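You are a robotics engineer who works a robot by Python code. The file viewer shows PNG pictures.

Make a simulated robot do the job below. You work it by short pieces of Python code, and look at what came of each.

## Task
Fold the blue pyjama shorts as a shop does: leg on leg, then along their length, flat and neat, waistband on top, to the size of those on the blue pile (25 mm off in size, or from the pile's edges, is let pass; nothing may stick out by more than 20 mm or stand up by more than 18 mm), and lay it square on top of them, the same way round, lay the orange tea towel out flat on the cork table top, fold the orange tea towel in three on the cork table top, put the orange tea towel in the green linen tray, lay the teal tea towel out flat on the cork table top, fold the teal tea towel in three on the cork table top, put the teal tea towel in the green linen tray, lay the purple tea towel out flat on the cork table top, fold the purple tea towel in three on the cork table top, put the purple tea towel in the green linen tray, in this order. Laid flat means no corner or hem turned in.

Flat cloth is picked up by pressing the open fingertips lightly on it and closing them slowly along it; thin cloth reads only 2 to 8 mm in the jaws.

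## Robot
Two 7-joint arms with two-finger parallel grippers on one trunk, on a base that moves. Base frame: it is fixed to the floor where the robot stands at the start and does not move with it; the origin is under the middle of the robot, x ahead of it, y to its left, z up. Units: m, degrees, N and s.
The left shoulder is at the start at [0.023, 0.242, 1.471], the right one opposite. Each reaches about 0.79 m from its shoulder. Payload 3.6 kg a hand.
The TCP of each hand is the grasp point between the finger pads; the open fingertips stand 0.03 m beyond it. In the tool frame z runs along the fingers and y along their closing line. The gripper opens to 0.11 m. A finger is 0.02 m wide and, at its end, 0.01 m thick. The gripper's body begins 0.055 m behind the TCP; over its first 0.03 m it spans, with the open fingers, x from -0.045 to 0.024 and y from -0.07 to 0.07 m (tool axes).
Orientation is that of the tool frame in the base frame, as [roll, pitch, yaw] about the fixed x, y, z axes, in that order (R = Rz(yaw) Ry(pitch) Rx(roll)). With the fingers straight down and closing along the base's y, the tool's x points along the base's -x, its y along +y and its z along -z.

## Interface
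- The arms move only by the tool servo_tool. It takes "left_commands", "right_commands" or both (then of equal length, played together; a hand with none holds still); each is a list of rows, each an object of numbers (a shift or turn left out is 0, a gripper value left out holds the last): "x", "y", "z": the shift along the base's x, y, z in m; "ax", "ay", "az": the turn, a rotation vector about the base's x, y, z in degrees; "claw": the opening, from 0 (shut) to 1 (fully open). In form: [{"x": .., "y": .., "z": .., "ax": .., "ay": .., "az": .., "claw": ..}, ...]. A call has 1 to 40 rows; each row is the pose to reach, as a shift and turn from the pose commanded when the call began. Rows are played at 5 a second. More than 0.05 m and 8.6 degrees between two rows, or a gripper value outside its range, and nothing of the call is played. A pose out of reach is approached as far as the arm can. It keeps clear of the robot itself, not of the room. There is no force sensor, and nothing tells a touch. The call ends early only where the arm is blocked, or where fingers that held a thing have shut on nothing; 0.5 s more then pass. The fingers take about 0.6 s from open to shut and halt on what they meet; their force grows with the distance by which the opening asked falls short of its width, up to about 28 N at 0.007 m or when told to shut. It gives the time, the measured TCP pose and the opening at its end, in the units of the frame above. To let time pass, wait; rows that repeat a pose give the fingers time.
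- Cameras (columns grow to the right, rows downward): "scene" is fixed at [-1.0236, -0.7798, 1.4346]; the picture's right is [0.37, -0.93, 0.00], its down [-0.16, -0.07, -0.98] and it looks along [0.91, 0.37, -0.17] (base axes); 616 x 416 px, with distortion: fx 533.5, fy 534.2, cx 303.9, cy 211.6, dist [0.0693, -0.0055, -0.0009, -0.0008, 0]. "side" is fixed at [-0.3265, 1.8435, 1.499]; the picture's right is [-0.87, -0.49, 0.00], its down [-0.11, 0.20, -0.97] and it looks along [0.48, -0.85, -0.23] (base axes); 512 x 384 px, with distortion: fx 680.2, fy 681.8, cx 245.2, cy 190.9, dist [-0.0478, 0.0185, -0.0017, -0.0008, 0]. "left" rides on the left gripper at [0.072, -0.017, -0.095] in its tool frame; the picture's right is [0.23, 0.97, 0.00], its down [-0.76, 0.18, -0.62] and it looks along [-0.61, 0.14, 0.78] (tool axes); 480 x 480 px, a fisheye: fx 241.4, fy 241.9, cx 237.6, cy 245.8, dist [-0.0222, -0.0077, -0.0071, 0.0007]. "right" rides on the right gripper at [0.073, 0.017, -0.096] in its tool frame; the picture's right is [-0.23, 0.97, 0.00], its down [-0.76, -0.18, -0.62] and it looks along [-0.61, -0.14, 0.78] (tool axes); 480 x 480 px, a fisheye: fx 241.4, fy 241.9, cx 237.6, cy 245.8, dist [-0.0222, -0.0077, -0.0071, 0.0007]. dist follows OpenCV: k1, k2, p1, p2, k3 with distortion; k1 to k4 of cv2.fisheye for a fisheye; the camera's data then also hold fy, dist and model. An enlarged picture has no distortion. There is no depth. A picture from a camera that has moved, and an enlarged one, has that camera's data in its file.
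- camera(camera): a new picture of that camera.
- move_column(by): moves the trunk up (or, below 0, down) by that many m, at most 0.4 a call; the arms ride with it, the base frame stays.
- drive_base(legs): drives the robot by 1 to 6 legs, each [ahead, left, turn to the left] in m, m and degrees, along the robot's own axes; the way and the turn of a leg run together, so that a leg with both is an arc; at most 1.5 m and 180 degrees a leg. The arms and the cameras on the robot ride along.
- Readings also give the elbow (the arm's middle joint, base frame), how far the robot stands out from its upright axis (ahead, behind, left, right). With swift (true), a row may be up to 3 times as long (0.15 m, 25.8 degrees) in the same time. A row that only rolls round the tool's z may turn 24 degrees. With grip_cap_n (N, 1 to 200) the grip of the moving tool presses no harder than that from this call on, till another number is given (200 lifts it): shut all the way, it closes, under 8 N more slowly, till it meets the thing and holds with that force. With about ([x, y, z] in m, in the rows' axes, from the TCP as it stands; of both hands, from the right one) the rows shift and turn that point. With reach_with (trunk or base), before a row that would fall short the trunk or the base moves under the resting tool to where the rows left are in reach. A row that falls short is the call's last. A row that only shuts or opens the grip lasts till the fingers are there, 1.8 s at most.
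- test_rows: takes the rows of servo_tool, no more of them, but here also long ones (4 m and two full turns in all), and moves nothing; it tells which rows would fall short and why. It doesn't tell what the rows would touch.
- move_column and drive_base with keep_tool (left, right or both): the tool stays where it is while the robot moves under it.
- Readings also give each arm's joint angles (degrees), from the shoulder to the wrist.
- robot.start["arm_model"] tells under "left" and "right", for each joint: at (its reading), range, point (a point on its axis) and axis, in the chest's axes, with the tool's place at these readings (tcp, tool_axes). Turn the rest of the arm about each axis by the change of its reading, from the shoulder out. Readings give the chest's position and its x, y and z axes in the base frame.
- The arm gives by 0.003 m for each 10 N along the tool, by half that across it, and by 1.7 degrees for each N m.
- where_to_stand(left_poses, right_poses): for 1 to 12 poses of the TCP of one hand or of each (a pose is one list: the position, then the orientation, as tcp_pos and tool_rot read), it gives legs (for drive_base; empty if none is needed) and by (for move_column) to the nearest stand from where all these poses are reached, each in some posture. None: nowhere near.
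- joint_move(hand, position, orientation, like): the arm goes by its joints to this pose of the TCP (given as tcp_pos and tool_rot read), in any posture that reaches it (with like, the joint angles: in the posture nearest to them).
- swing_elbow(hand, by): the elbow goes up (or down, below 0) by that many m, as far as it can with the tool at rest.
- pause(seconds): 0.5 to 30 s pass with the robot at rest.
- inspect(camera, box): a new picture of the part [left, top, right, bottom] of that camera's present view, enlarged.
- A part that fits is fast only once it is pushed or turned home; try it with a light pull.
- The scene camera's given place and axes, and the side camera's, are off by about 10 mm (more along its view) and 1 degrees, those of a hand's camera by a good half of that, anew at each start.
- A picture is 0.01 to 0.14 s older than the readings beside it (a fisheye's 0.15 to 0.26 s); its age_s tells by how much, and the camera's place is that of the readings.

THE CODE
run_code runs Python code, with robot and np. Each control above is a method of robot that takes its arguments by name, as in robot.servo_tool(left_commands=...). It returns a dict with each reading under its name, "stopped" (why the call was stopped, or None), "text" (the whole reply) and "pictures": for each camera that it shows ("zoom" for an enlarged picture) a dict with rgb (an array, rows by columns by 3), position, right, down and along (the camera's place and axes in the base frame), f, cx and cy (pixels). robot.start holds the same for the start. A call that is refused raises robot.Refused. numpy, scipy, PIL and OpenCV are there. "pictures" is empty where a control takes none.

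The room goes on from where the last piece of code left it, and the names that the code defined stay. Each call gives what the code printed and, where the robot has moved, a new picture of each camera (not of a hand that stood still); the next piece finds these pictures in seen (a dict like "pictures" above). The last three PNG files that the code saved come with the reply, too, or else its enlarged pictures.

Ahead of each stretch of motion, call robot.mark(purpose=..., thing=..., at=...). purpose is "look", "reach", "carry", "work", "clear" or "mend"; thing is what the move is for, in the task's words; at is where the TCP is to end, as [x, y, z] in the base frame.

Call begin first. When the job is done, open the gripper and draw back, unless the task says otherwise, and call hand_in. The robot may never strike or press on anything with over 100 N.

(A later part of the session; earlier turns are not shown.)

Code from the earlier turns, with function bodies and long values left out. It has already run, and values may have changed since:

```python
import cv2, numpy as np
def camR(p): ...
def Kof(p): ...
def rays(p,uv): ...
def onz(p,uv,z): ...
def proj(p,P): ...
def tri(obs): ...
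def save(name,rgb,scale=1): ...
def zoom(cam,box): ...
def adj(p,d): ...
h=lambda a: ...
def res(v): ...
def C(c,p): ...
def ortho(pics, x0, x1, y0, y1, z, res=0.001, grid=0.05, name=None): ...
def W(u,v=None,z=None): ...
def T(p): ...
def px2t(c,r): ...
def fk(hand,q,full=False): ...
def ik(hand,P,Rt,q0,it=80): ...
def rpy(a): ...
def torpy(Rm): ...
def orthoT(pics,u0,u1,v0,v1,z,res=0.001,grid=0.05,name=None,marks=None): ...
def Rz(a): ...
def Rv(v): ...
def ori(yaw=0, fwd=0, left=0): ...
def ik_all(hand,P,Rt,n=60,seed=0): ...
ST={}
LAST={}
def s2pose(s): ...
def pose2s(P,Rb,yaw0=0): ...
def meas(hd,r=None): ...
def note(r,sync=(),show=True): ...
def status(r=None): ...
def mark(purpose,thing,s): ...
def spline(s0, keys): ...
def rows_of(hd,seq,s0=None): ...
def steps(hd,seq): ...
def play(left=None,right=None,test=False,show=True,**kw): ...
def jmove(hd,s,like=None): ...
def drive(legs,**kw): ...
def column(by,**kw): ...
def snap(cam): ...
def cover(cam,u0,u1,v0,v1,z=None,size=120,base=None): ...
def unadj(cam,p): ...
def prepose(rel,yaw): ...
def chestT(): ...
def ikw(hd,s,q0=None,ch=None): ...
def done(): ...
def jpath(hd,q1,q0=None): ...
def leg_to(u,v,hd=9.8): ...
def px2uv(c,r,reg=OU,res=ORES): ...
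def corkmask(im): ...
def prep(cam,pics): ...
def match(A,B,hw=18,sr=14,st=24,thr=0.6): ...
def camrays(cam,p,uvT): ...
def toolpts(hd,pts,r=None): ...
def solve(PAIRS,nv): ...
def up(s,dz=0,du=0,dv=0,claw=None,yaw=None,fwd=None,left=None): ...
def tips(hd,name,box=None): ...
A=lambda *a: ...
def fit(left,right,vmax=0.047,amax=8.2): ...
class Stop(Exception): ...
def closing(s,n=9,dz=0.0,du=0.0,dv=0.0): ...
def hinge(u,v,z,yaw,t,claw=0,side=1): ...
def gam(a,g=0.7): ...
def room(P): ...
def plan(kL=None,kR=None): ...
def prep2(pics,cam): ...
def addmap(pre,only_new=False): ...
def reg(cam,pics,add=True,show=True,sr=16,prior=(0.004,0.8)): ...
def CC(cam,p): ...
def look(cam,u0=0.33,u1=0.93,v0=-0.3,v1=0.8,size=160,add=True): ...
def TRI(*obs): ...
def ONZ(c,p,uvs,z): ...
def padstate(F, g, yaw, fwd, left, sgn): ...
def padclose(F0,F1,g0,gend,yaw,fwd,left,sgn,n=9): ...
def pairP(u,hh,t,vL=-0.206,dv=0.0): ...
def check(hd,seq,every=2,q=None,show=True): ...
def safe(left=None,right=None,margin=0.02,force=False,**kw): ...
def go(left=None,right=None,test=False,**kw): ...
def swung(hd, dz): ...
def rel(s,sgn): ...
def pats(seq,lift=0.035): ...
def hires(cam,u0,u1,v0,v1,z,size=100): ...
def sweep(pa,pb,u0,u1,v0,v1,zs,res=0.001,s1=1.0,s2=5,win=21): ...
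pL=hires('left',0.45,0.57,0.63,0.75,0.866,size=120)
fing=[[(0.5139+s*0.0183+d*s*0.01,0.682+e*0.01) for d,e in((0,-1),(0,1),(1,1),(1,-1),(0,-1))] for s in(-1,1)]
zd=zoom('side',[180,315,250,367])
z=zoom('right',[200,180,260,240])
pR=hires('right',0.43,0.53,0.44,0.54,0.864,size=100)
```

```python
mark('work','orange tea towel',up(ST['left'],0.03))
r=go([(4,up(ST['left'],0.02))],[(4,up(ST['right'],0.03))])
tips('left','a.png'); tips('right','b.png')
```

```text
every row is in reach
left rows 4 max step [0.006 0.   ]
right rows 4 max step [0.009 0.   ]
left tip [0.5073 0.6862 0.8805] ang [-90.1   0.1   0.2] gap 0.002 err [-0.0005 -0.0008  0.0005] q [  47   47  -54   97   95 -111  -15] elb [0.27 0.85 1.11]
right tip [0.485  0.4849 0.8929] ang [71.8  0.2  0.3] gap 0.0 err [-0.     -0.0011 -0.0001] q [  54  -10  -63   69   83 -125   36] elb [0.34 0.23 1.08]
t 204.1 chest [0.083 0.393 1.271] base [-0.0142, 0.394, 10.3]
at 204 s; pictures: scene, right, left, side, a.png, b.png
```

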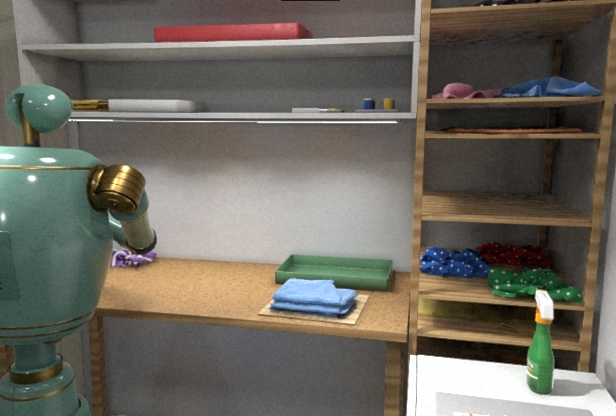

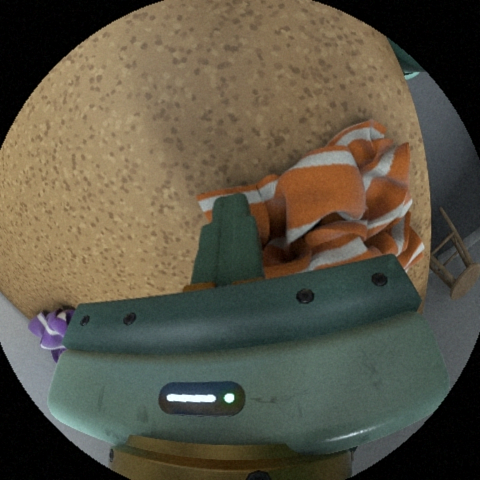

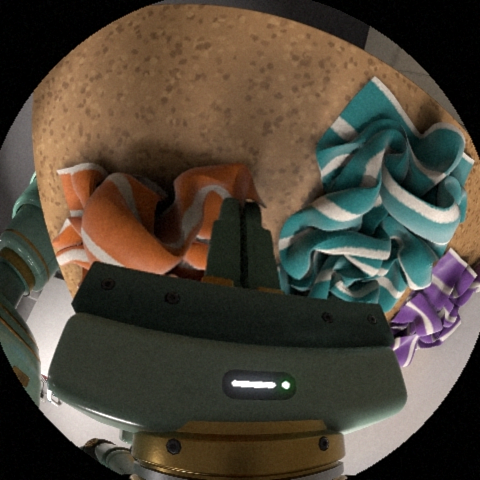

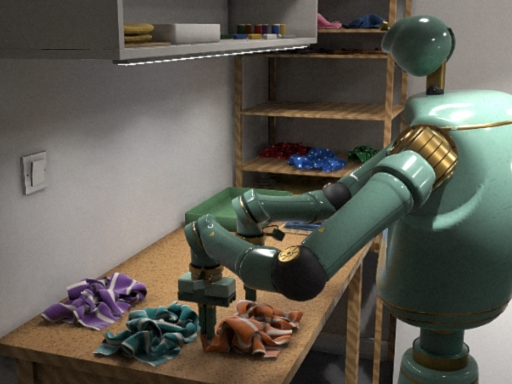

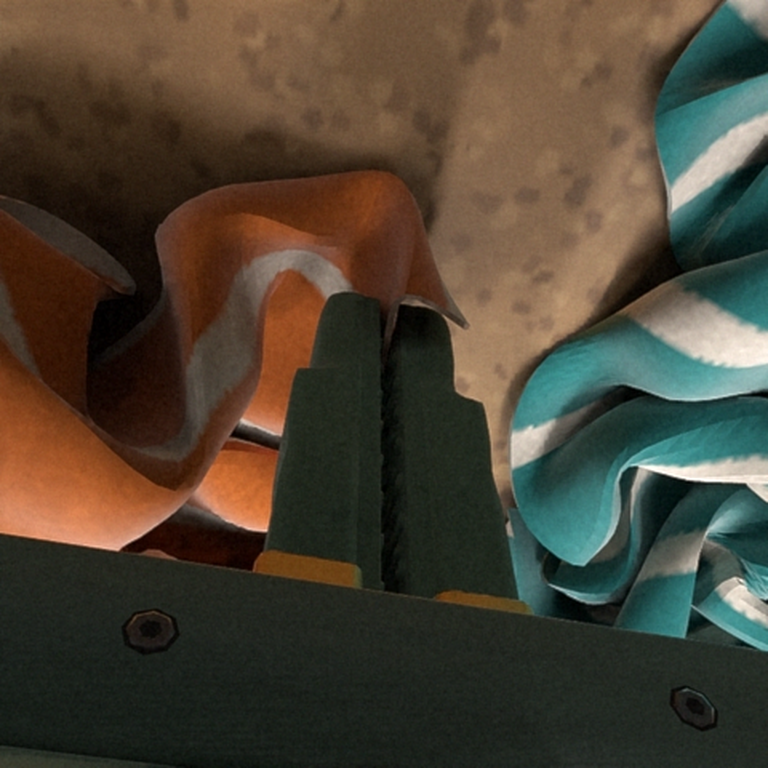

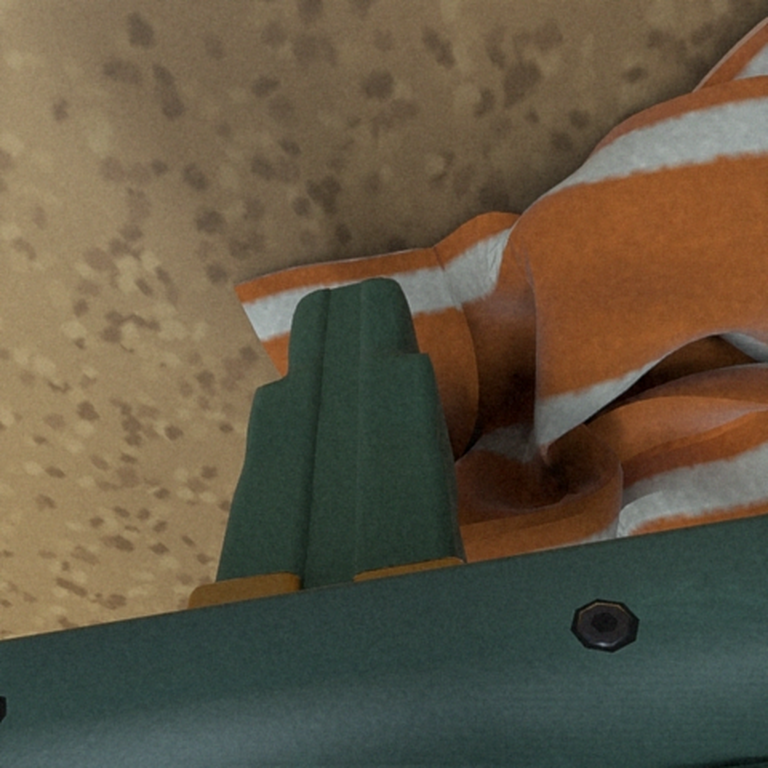

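```python
mark('mend','orange tea towel',ST['right'])
r=go(None,[(4,up(ST['right'],0.012,-0.002,0.004,claw=0.40))])
pR=hires('right',0.42,0.54,0.44,0.56,0.864,size=100)
orthoT(pR,0.42,0.54,0.44,0.56,0.864,res=0.00015,grid=0.02,name='a.png')
tips('right','b.png')
```

```text
every row is in reach
right rows 4 max step [0.004 0.   ]
left tip [0.5078 0.686  0.8807] ang [-90.1   0.    0.1] gap 0.002 err [-0.     -0.001   0.0007] q [  47   47  -54   97   96 -111  -15] elb [0.27 0.85 1.11]
right tip [0.4833 0.4896 0.9046] ang [71.8  0.3  0.1] gap 0.044 err [ 0.0003 -0.0004 -0.0004] q [  55  -11  -63   69   85 -127   38] elb [0.34 0.24 1.09]
t 205.1 chest [0.083 0.393 1.271] base [-0.0142, 0.394, 10.3]
at 205 s; pictures: scene, right, side, a.png, b.png
```

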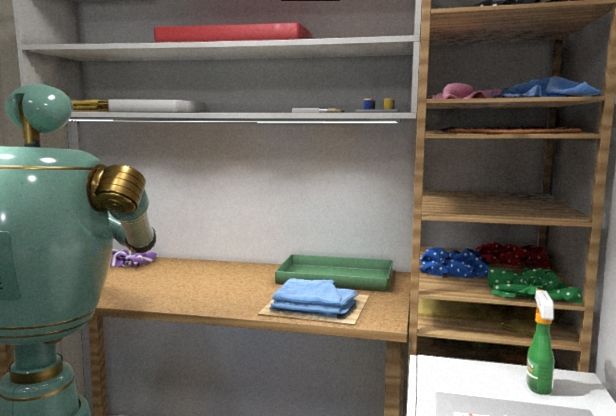

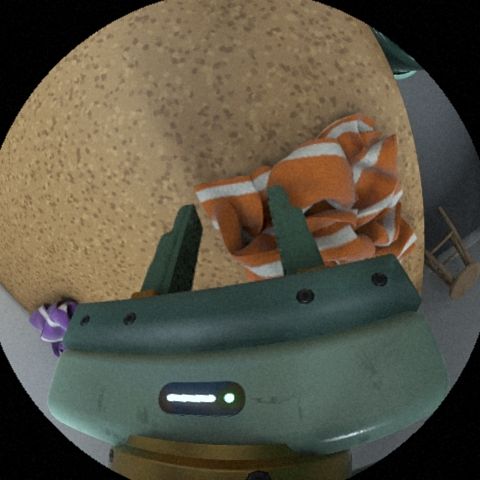

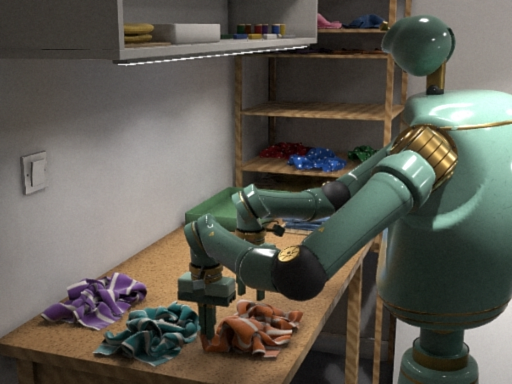

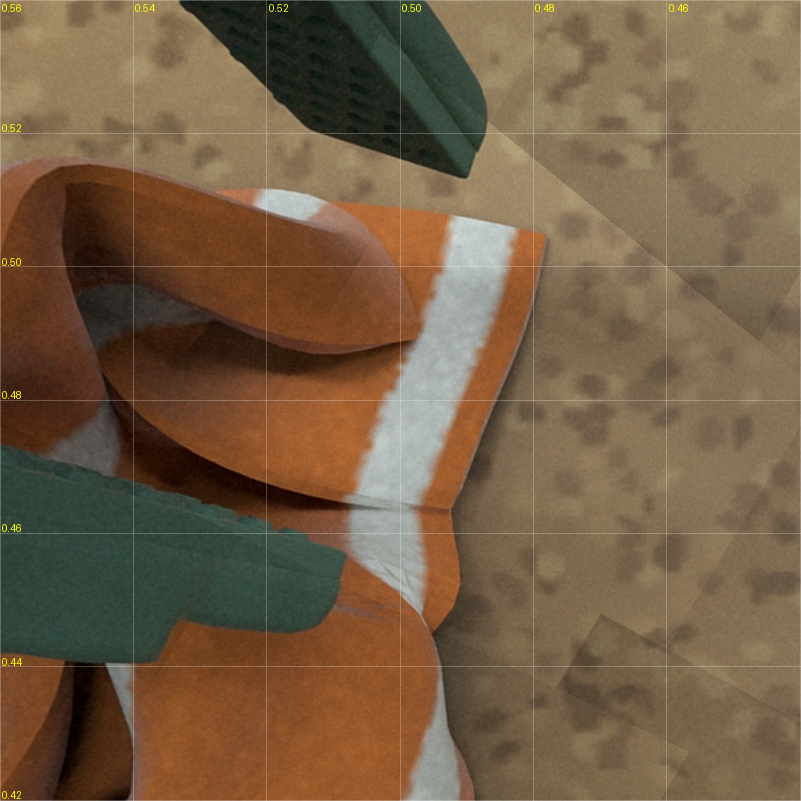

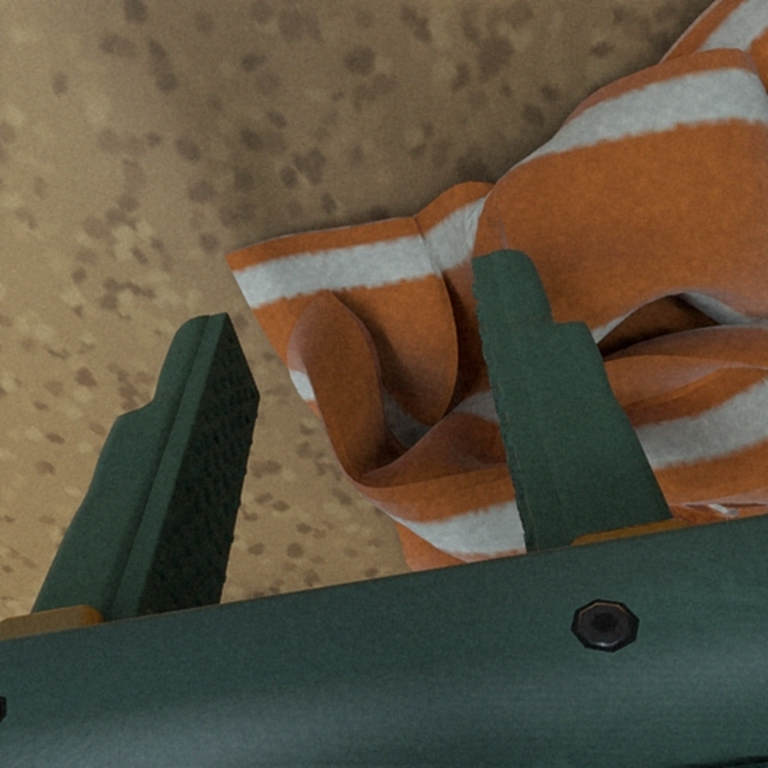

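```python
yw=74; ln=8
fw=-ln*np.cos(np.radians(90-yw)); lf=ln*np.sin(np.radians(90-yw))
s1=padstate([0.501,0.486,0.8635],0.044,yw,fw,lf,-1)
s2=padstate([0.535,0.375,0.8635],0.044,82,-7.9,1.1,-1)
Rt=ori(yw,fw,lf); print(Rt[:,1],s1)
mark('work','orange tea towel',s2)
r=go(None,[(3,up(s1,0.02,0,-0.006)),(3,s1),(1,up(s1,-0.0003)),(9,s2)])
pR=hires('right',0.44,0.58,0.33,0.47,0.864,size=110)
orthoT(pR,0.44,0.58,0.33,0.47,0.863,res=0.000175,grid=0.02,name='a.png')
tips('right','b.png')
```

```text
[-0.9519  0.273   0.1392] [ 0.4801  0.492   0.8666 74.     -7.6901  2.2051  0.4   ]
every row is in reach
right rows 16 max step [0.018 3.512]
left tip [0.5074 0.6864 0.8807] ang [-90.1   0.    0.1] gap 0.002 err [-0.0004 -0.0006  0.0007] q [  47   47  -54   97   96 -111  -15] elb [0.27 0.85 1.11]
right tip [0.513  0.3789 0.8693] ang [82.1 -7.4  1.4] gap 0.0438 err [-0.0005  0.0009  0.0027] q [  52    3  -57   71   92 -126   15] elb [0.35 0.16 1.07]
t 208.9 chest [0.083 0.393 1.271] base [-0.0142, 0.394, 10.3]
at 209 s; pictures: scene, right, side, a.png, b.png
```

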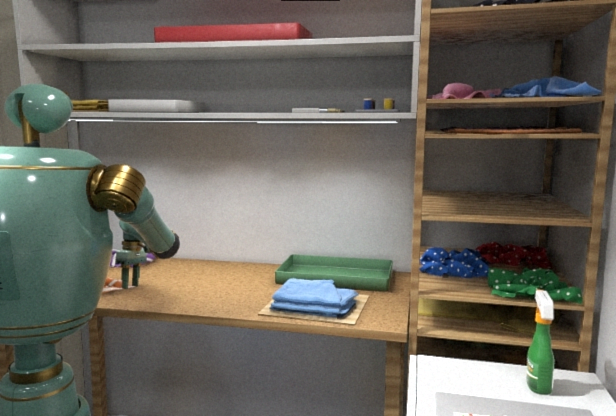

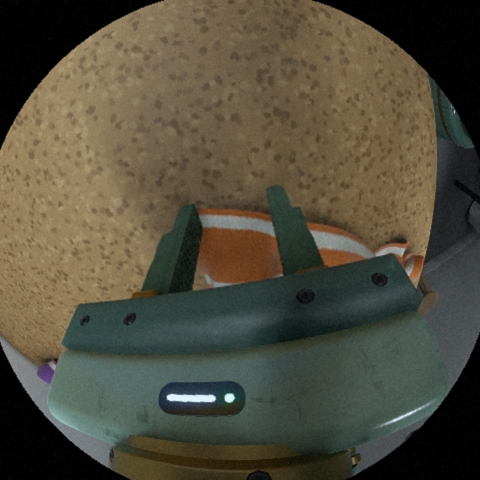

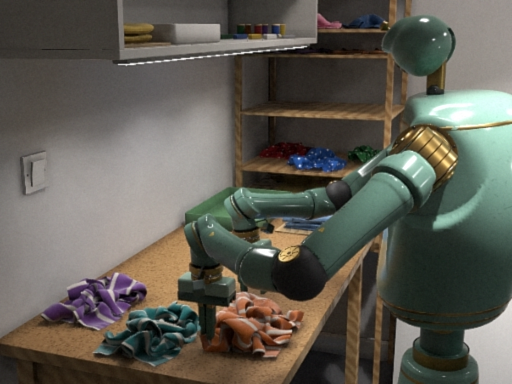

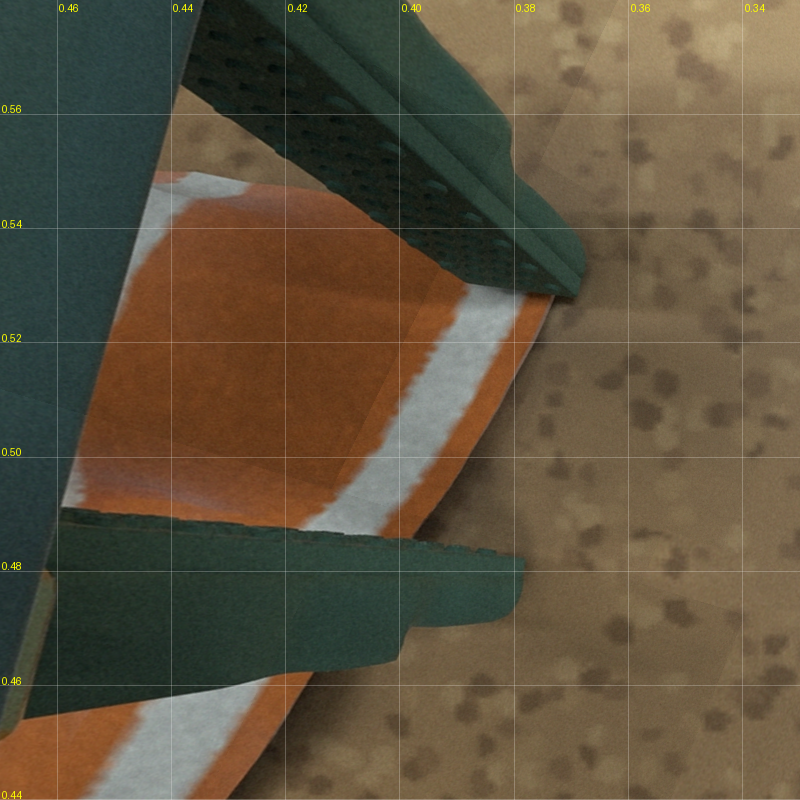

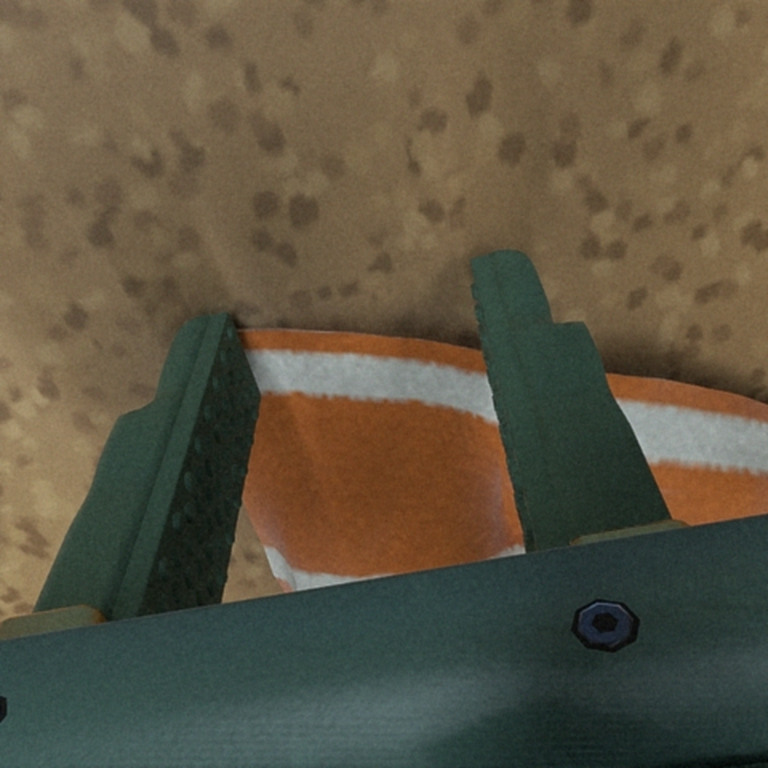

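```python
def lean(yw,ln,hd='right'):
    # lean (fwd,left) that lowers (ln>0) the +u-side finger, for closing axis at given yaw
    a=np.radians((yw-90) if hd=='right' else (yw+90)); return -ln*np.cos(a),-ln*np.sin(a)
F=np.array([0.535,0.375,0.8635])
s1=padstate(F+[0,0,0.001],0.044,70,*lean(70,17),-1)
s2=padstate(F+[0,0,0.001],0.042,56,*lean(56,14),-1)
s3=padstate(F+[0,0,-0.0008],0.040,54,0,0,-1)
mark('reach','orange tea towel',s3)
r=go(None,[(3,s1),(2,s2),(4,s3)])
tips('right','a.png')
```

```text
every row is in reach
right rows 9 max step [0.003 8.036]
left tip [0.5075 0.6862 0.8808] ang [-90.1   0.    0.1] gap 0.002 err [-0.0003 -0.0008  0.0008] q [  47   47  -54   97   96 -111  -15] elb [0.27 0.85 1.11]
right tip [0.519  0.3871 0.8651] ang [53.9  0.3  0.3] gap 0.04 err [0.0002 0.0003 0.0024] q [  51    3  -59   76   82 -122   44] elb [0.34 0.16 1.06]
t 211.1 chest [0.083 0.393 1.271] base [-0.0142, 0.394, 10.3]
at 211 s; pictures: scene, right, side, a.png
```

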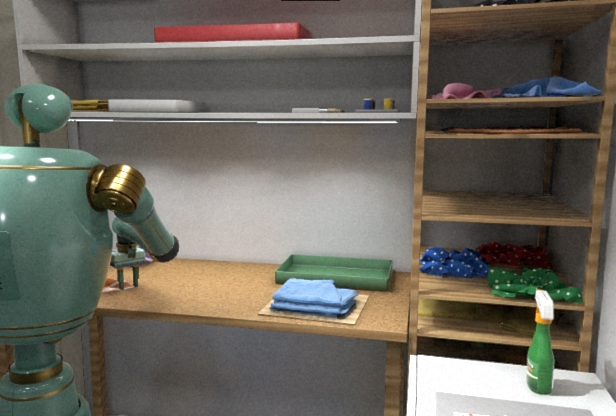

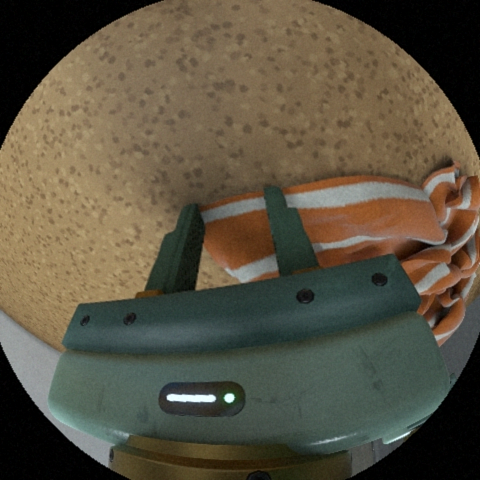

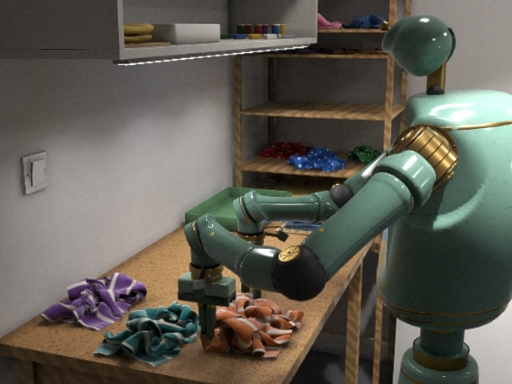

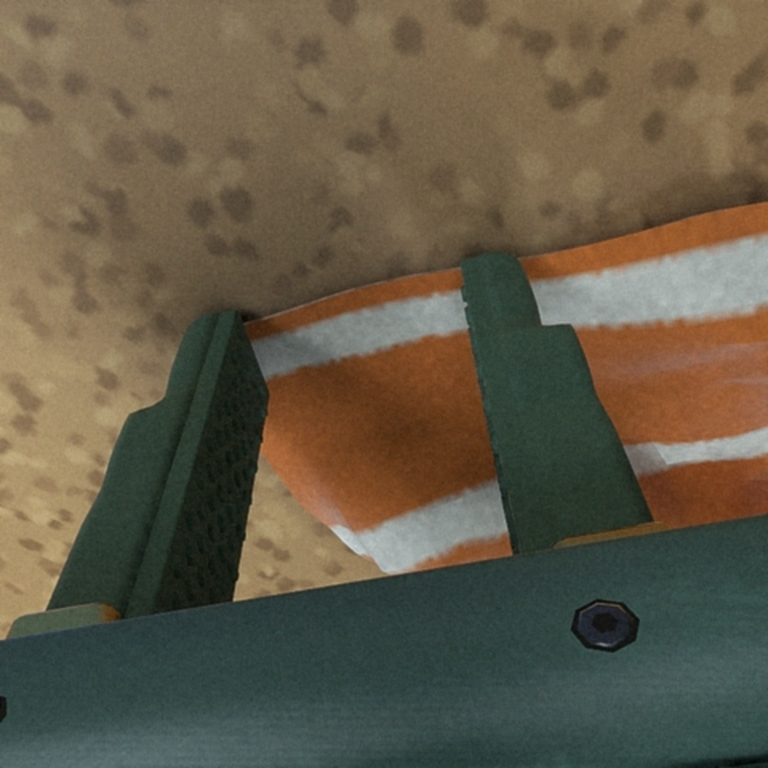

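```python
r=safe(None,closing(ST['right'],n=7))
tips('right','a.png')
```

```text
every row is in reach
right rows 8 max step [0. 0.]
left tip [0.5075 0.686  0.8809] ang [-90.1   0.    0.1] gap 0.002 err [-0.0003 -0.001   0.0009] q [  47   47  -54   97   96 -111  -15] elb [0.27 0.85 1.11]
right tip [0.5192 0.3864 0.865 ] ang [54.1  0.   0.2] gap 0.0032 err [ 0.0004 -0.0004  0.0023] q [  51    3  -59   75   82 -122   44] elb [0.34 0.16 1.06]
t 219.2 chest [0.083 0.393 1.271] base [-0.0142, 0.394, 10.3]
at 219 s; pictures: scene, right, side, a.png
```

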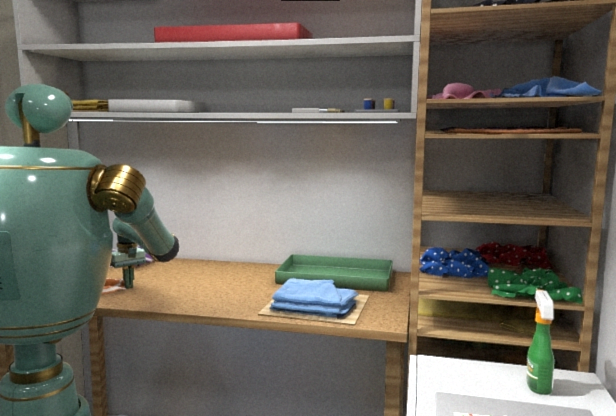

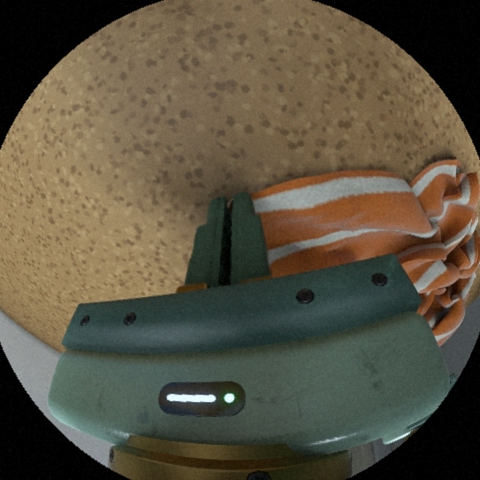

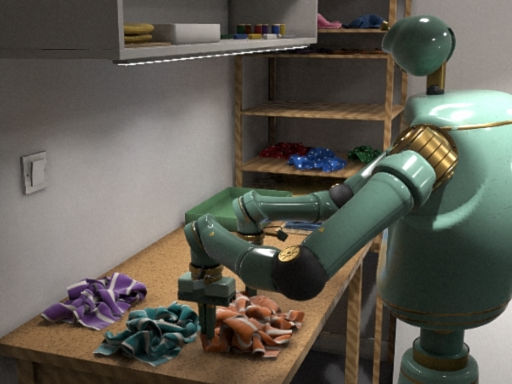

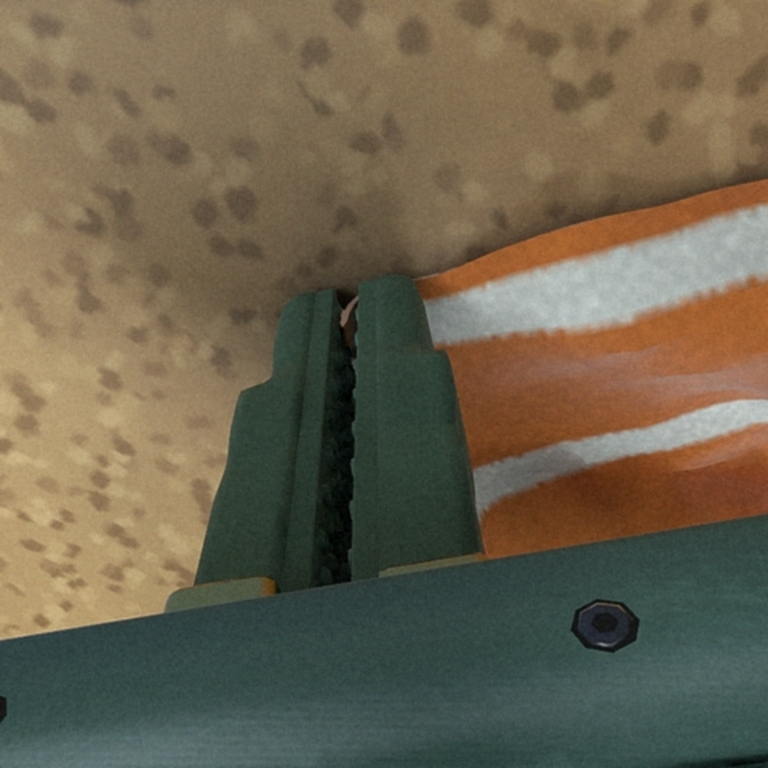

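```python
l1=A(0.47,0.62,1.06,-90,0,0,0); r1=A(0.47,0.26,1.06,88,0,0,0)
mark('work','orange tea towel',l1)
r=go([(5,A(0.495,0.675,0.95,-90,0,0,0)),(6,l1)],[(5,A(0.50,0.335,0.945,70,0,0,0)),(6,r1)])
zd=zoom('side',[150,200,350,350]); save('a.png',zd['rgb'],2)
```

```text
every row is in reach
left rows 11 max step [0.026 0.   ]
right rows 11 max step [0.029 3.689]
left tip [0.4697 0.6188 1.0607] ang [-89.9   0.2   0. ] gap 0.002 err [-0.0003 -0.0012  0.0007] q [  76   49  -65  116  132 -132   22] elb [0.32 0.85 1.21]
right tip [0.4692 0.2588 1.06  ] ang [88.  -0.1  0. ] gap 0.003 err [-0.0008 -0.0012  0.    ] q [  76   34  -66  113  134 -139   40] elb [0.37 0.   1.19]
t 221.9 chest [0.083 0.393 1.27 ] base [-0.0142, 0.394, 10.3]
at 222 s; pictures: scene, right, left, side, a.png
```

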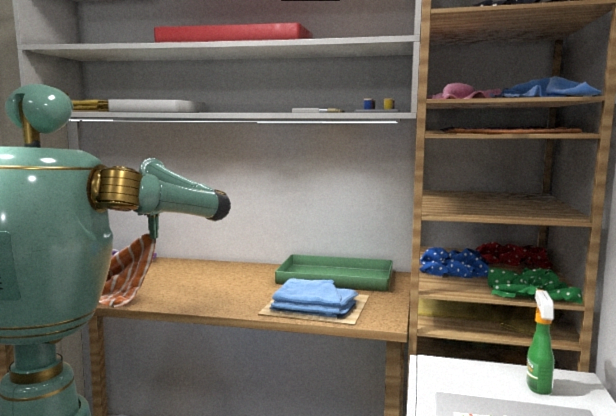

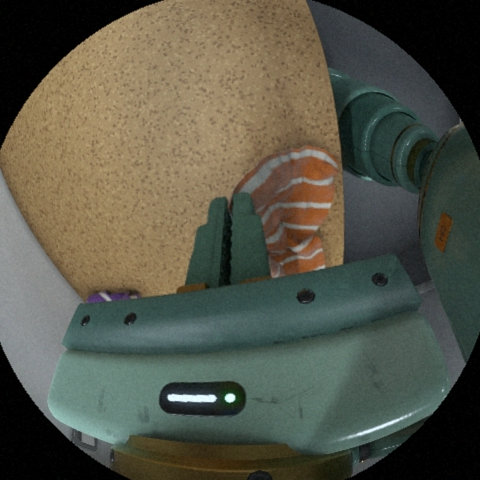

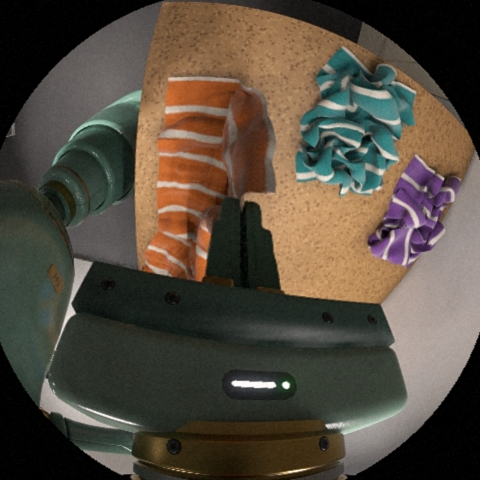

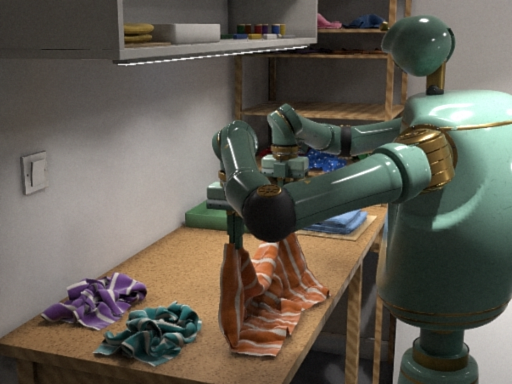

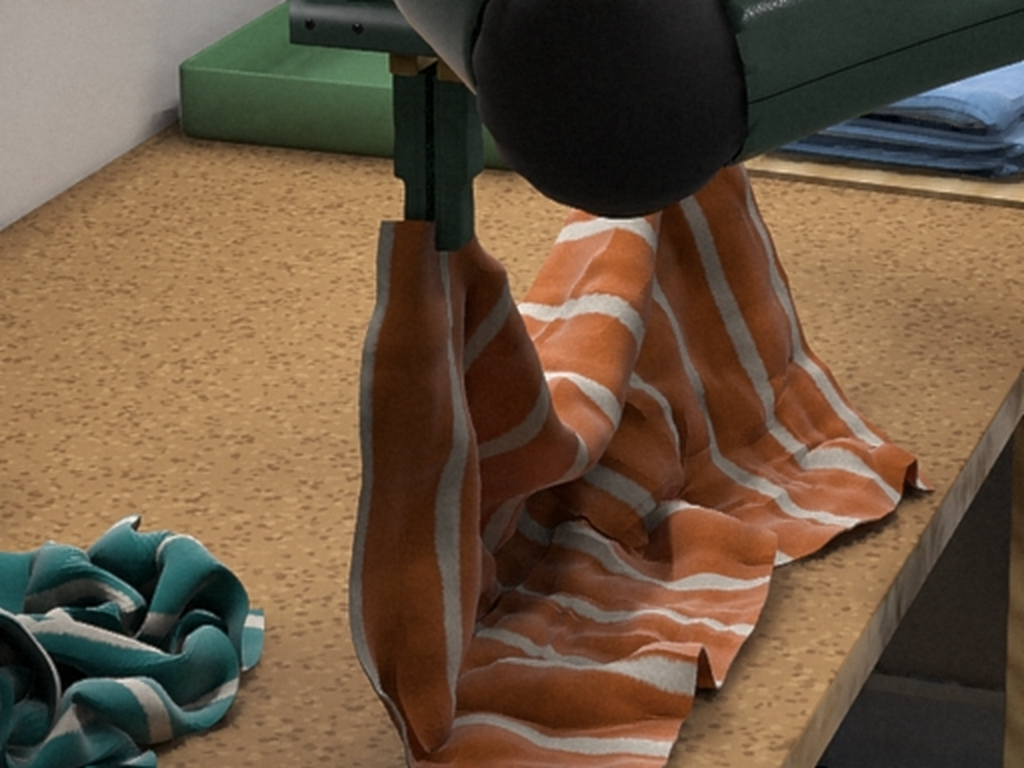

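```python
zd=zoom('side',[205,215,345,365]); save('a.png',zd['rgb'],2)
pL=hires('left',0.32,0.55,0.2,0.76,0.864,size=100)
orthoT(pL,0.30,0.55,0.2,0.76,0.864,res=0.0005,grid=0.05,name='b.png')
zs=zoom('scene',[85,215,185,315]); save('c.png',zs['rgb'],2)
```

```text
at 222 s; pictures: a.png, b.png, c.png
```

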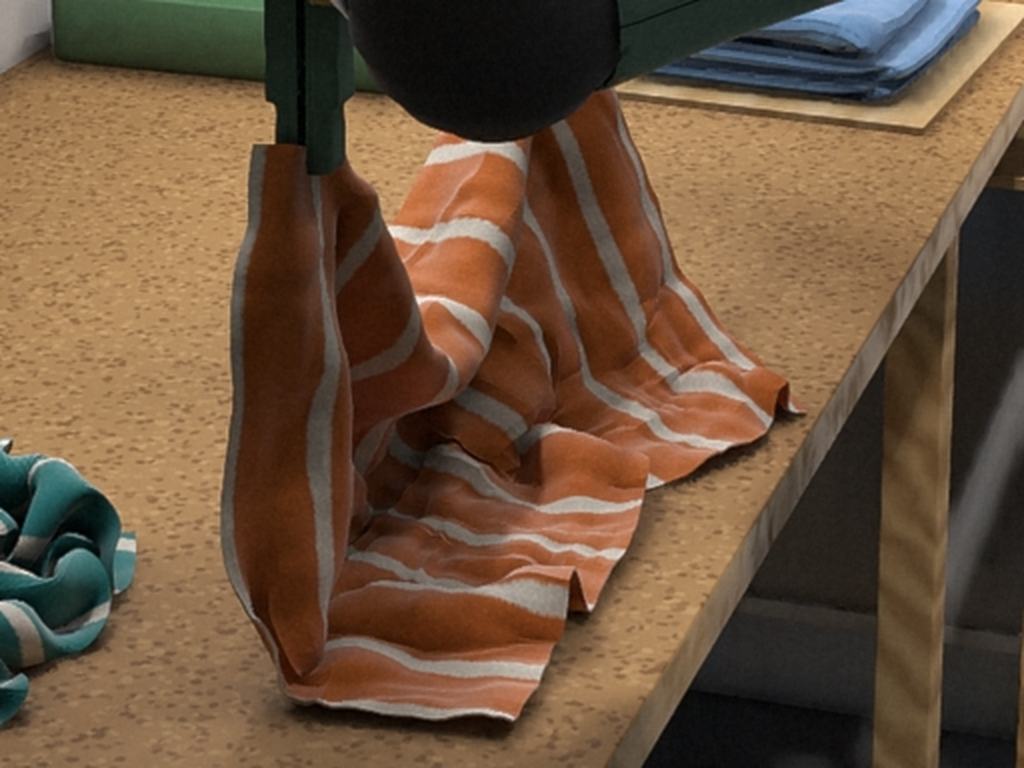

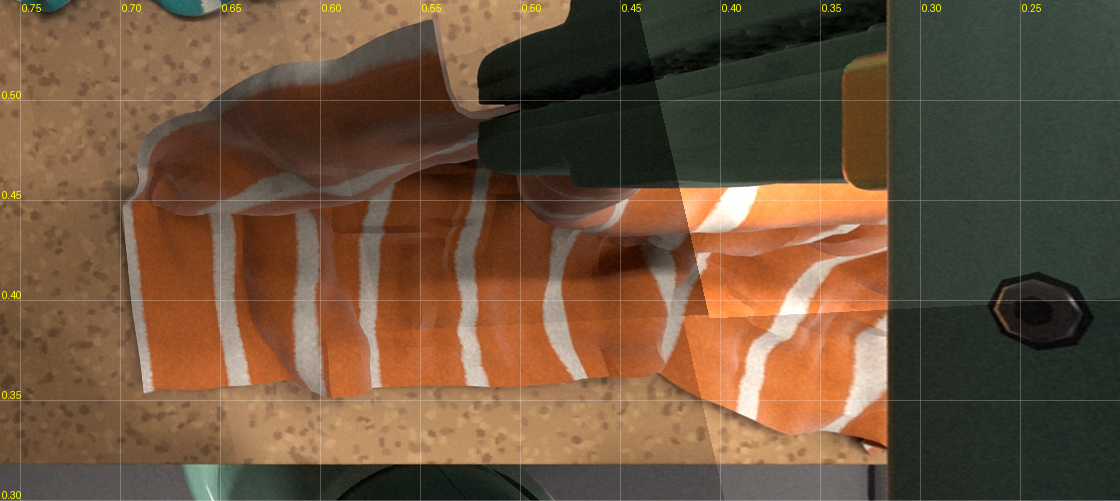

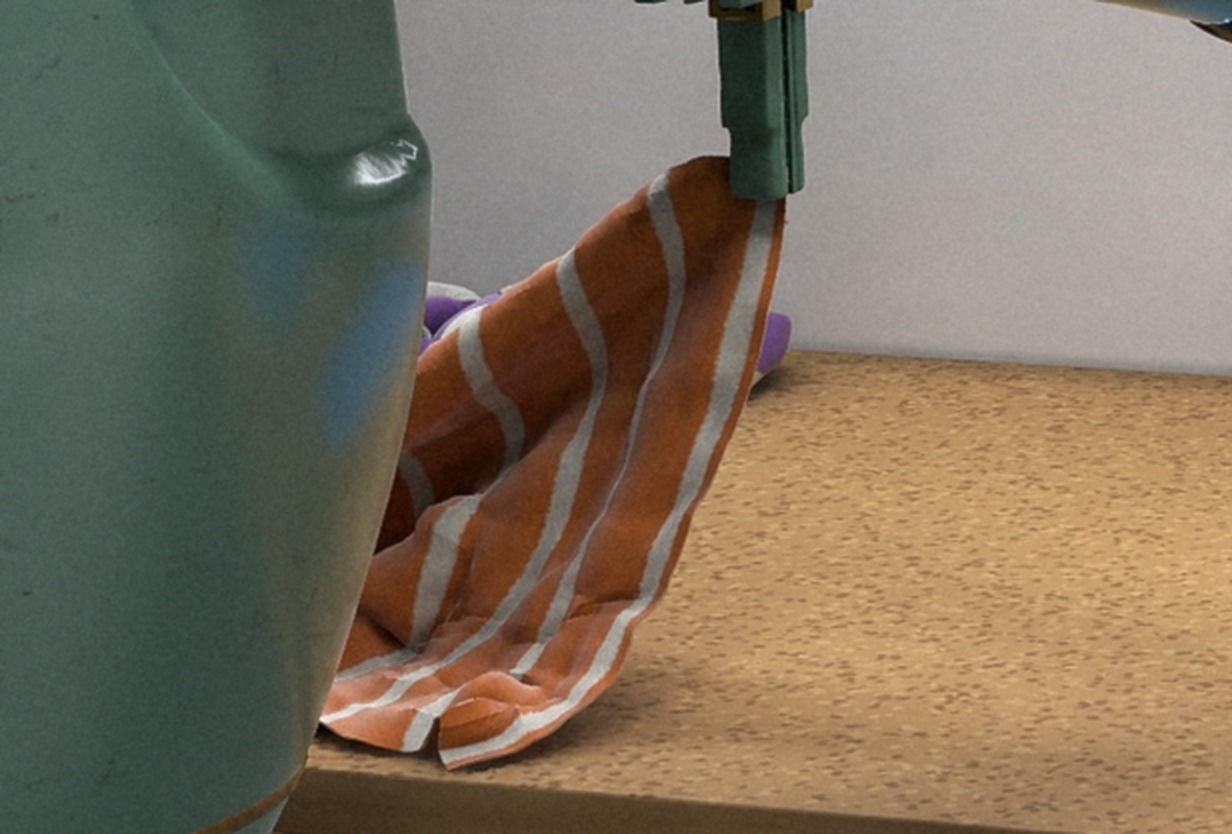

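```python
def baseT():
    x,y,a=LAST['robot x, y, heading']; p=T(np.array([x,y,0.])); return np.array([p[0],p[1],a-9.8])
def emu(s,b):
    # state s for hypothetical base b=(u,v,head) -> equivalent state for present base
    c=baseT(); a=np.radians(c[2]-b[2]); R2=np.array([[np.cos(a),-np.sin(a)],[np.sin(a),np.cos(a)]])
    s=np.array(s,float).copy(); s[:2]=c[:2]+R2@(s[:2]-np.array(b[:2])); s[3]+=np.degrees(a); s[4:6]=R2@s[4:6]; return s
def tst(L,Rr,b=None,pr=True):
    kw={}
    if L is not None: kw['left_commands']=rows_of('left',np.array([emu(s,b) if b is not None else s for s in L]))
    if Rr is not None: kw['right_commands']=rows_of('right',np.array([emu(s,b) if b is not None else s for s in Rr]))
    try: t=robot.test_rows(**kw)['text']
    except Exception as e: t='REF '+str(e)
    if pr: print(t)
    return t
print(baseT())
for ub in (0.07,0.10):
  for yn in (0,180):
    for v in (0.05,0.12,0.2):
        L=[A(0.5,0.3,1.0,-60,0,0,0),A(0.6,v+0.05,0.95,0,0,0,0),A(0.61,v,0.865,0,0,0,0)]
        Rr=[A(0.42,-0.1,1.0,90,0,0,0),A(0.36,v-0.1,0.95,(90+yn)/2,0,0,0),A(0.345,v,0.865,yn,0,0,0)]
        print(ub,yn,v,end=' '); tst(L,Rr,(ub,0,0))
```

```text
[0.0531 0.3907 0.5   ]
0.07 0 0.05 every row is in reach
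0.07 0 0.12 every row is in reach
0.07 0 0.2 every row is in reach
0.07 180 0.05 every row is in reach
0.07 180 0.12 every row is in reach
0.07 180 0.2 every row is in reach
0.1 0 0.05 right hand would fall short: row 3 (row 3: the arm would meet the robot's body; short by 0.124 m and 43.0 degrees; another posture of the arm reaches the last pose; with reach_with the robot looks for a place from which the rows are in reach)
0.1 0 0.12 right hand would fall short: row 2, 3 (row 2: the arm would meet the robot's body; short by 0.018 m and 6.0 degrees; another posture of the arm reaches the last pose; with reach_with the robot looks for a place from which the rows are in reach)
0.1 0 0.2 right hand would fall short: row 2, 3 (row 2: the arm would meet the robot's body; short by 0.037 m and 7.0 degrees; no clear posture reaches the last pose from here; it does with the base 0.0 m ahead and 0.1 to the left; it does with the tool turned by [9.0, 12.0, 0.0] degrees about the base axes; with reach_with the robot looks for a place from which the rows are in reach)
0.1 180 0.05 every row is in reach
0.1 180 0.12 every row is in reach
0.1 180 0.2 right hand would fall short: row 3 (row 3: the arm would meet the robot's body; short by 0.011 m and 4.0 degrees; no clear posture reaches the last pose from here; it does with the base 0.0 m ahead and 0.1 to the left; it does with the tool turned by [15.0, 3.0, 0.0] degrees about the base axes; with reach_with the robot looks for a place from which the rows are in reach)
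at 222 s; pictures: scene, side
```

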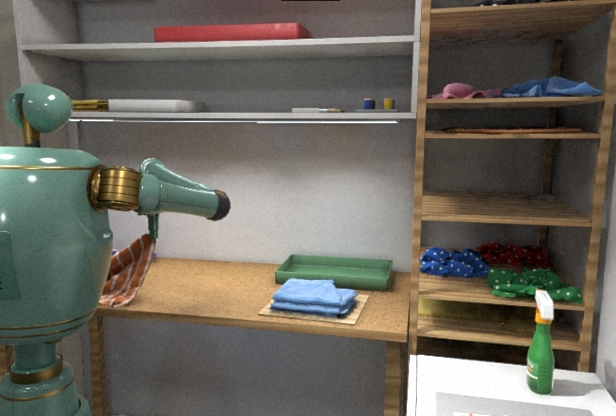

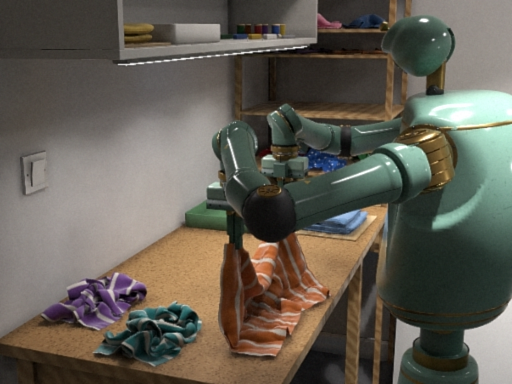

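```python
def short(t): return 'OK' if 'every row' in t else t[:170]
for dn in (0.255,0.275):
  for yn in (0,180):
    for v in (0.21,0.27):
        L=[A(0.5,0.3,1.0,-60,0,0,0),A(0.6,v+0.05,0.95,0,0,0,0),A(0.07+dn+0.27,v,0.865,0,0,0,0)]
        Rr=[A(0.42,-0.1,1.0,90,0,0,0),A(0.38,v-0.1,0.95,(90+yn)/2,0,0,0),A(0.07+dn,v,0.865,yn,0,0,0)]
        print(dn,yn,v,short(tst(L,Rr,(0.07,0,0),False)))
for dn in (0.255,0.275):
  for yn in (0,180):
    for v,fw,lf in ((-0.02,0,0),(-0.075,0,0),(-0.075,10,0),(-0.075,15,15),(-0.02,10,20)):
        L=[A(0.5,0.3,1.0,-60,0,0,0),A(0.07+dn+0.27,0.2,0.865,0,0,0,0),A(0.07+dn+0.27,0.07,0.99,0,0,0,0),A(0.07+dn+0.27,v,0.87,0,fw,lf,0)]
        Rr=[A(0.42,-0.1,1.0,90,0,0,0),A(0.07+dn,0.2,0.865,yn,0,0,0),A(0.07+dn,0.07,0.99,yn,0,0,0),A(0.07+dn,v,0.87,yn,0,lf,0)]
        print(dn,yn,v,fw,lf,short(tst(L,Rr,(0.07,0,0),False)))
```

```text
0.255 0 0.21 right hand would fall short: row 3 (row 3: the arm would meet the robot's body; short by 0.013 m and 4.0 degrees; no clear posture reaches the last pose from here; it doe
0.255 0 0.27 right hand would fall short: row 3 (row 3: joint 2 at its end (1 is at the shoulder); short by 0.098 m and 31.0 degrees; no clear posture reaches the last pose from here;
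0.255 180 0.21 right hand would fall short: row 3 (row 3: the arm would meet the robot's body; short by 0.024 m and 7.0 degrees; no clear posture reaches the last pose from here; it doe
0.255 180 0.27 right hand would fall short: row 3 (row 3: joint 2 at its end (1 is at the shoulder); short by 0.098 m and 31.0 degrees; no clear posture reaches the last pose from here;
0.275 0 0.21 right hand would fall short: row 3 (row 3: joint 2 at its end (1 is at the shoulder); short by 0.012 m and 4.0 degrees; no clear posture reaches the last pose from here; 
0.275 0 0.27 right hand would fall short: row 3 (row 3: joint 2 at its end (1 is at the shoulder); short by 0.094 m and 31.0 degrees; no clear posture reaches the last pose from here;
0.275 180 0.21 right hand would fall short: row 3 (row 3: joint 2 at its end (1 is at the shoulder); short by 0.012 m and 4.0 degrees; no clear posture reaches the last pose from here; 
0.275 180 0.27 right hand would fall short: row 3 (row 3: joint 2 at its end (1 is at the shoulder); short by 0.093 m and 30.0 degrees; no clear posture reaches the last pose from here;
0.255 0 -0.02 0 0 right hand would fall short: row 3, 4 (row 3: the arm would meet the robot's body; short by 0.041 m and 0.0 degrees; another posture of the arm reaches the last pose; wit
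0.255 0 -0.075 0 0 left hand would fall short: row 4 (row 4: the arm would meet the other arm; short by 0.046 m and 0.0 degrees; another posture of the arm reaches the last pose; with reach
0.255 0 -0.075 10 0 left hand would fall short: row 4 (row 4: the arm would meet the other arm; short by 0.015 m and 1.0 degrees; another posture of the arm reaches the last pose; with reach
0.255 0 -0.075 15 15 left hand would fall short: row 4 (row 4: joint 2 at its end (1 is at the shoulder); short by 0.005 m and 0.0 degrees; the last pose is in reach with the trunk moved by -
0.255 0 -0.02 10 20 left hand would fall short: row 4 (row 4: the arm would meet the other arm; short by 0.032 m and 5.0 degrees; another posture of the arm reaches the last pose; with reach
0.255 180 -0.02 0 0 OK
0.255 180 -0.075 0 0 OK
0.255 180 -0.075 10 0 OK
0.255 180 -0.075 15 15 OK
0.255 180 -0.02 10 20 OK
0.275 0 -0.02 0 0 right hand would fall short: row 4 (row 4: the arm would meet the robot's body; short by 0.148 m and 0.0 degrees; another posture of the arm reaches the last pose; with r
0.275 0 -0.075 0 0 left hand would fall short: row 4 (row 4: the arm would meet the other arm; short by 0.047 m and 0.0 degrees; the last pose is in reach with the trunk moved by -0.05 m; w
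0.275 0 -0.075 10 0 left hand would fall short: row 4 (row 4: the arm would meet the other arm; short by 0.01 m and 1.0 degrees; another posture of the arm reaches the last pose; with reach_
0.275 0 -0.075 15 15 left hand would fall short: row 4 (row 4: joint 2 at its end (1 is at the shoulder); short by 0.018 m and 2.0 degrees; the last pose is in reach with the trunk moved by -
0.275 0 -0.02 10 20 left hand would fall short: row 4 (row 4: the arm would meet the other arm; short by 0.03 m and 4.0 degrees; the last pose is in reach with the trunk moved by -0.3 m; wit
0.275 180 -0.02 0 0 OK
0.275 180 -0.075 0 0 left hand would fall short: row 4 (row 4: joint 2 at its end (1 is at the shoulder); short by 0.02 m and 0.0 degrees; the last pose is in reach with the trunk moved by -0
0.275 180 -0.075 10 0 OK
0.275 180 -0.075 15 15 left hand would fall short: row 4 (row 4: joint 2 at its end (1 is at the shoulder); short by 0.018 m and 2.0 degrees; the last pose is in reach with the trunk moved by -
0.275 180 -0.02 10 20 OK
at 222 s; pictures: scene, side
```

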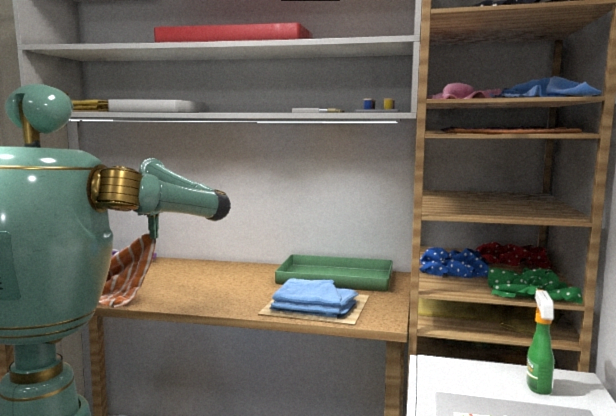

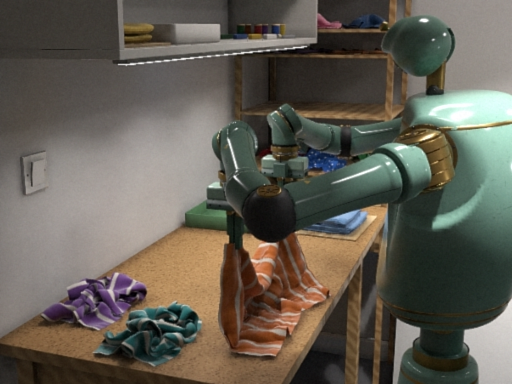

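```python
def pair(cu,cv,z,ang,sep,ll=(0,0),rl=(0,0),yl=-90,yr=90,zl=0,zr=0):
    a=np.radians(ang); d=np.array([-np.sin(a),np.cos(a)])*sep/2
    return A(cu+d[0],cv+d[1],z+zl,yl+ang,*ll,0),A(cu-d[0],cv-d[1],z+zr,yr+ang,*rl,0)
def duo(keys):
    return [(n,p[0]) for n,p in keys],[(n,p[1]) for n,p in keys]
K=[(5,pair(0.51,0.43,1.13,18,0.385,(18,-5),(18,8))),
   (5,pair(0.55,0.43,1.16,48,0.39,(15,-28),(28,22))),
   (6,pair(0.565,0.44,1.15,80,0.39,(0,-40),(36,32))),
   (5,pair(0.57,0.33,1.03,88,0.39,(0,-25),(36,20))),
   (6,pair(0.57,0.21,0.895,90,0.39,(0,-8),(40,5)))]
for n,p in K: print(np.round(p[0],3),np.round(p[1],3))
t=go(*duo(K),test=True)
```

```text
[  0.451   0.613   1.13  -72.     18.     -5.      0.   ] [  0.569   0.247   1.13  108.     18.      8.      0.   ]
[  0.405   0.56    1.16  -42.     15.    -28.      0.   ] [  0.695   0.3     1.16  138.     28.     22.      0.   ]
[  0.373   0.474   1.15  -10.      0.    -40.      0.   ] [  0.757   0.406   1.15  170.     36.     32.      0.   ]
[  0.375   0.337   1.03   -2.      0.    -25.      0.   ] [  0.765   0.323   1.03  178.     36.     20.      0.   ]
[ 0.375  0.21   0.895  0.     0.    -8.     0.   ] [  0.765   0.21    0.895 180.     40.      5.      0.   ]
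right ik err 0.0001 {'arm-cab': (0.034, 10)}
left rows 29 max step [0.044 7.66 ]
right rows 29 max step [0.036 6.426]
every row is in reach
at 222 s; pictures: scene, side
```

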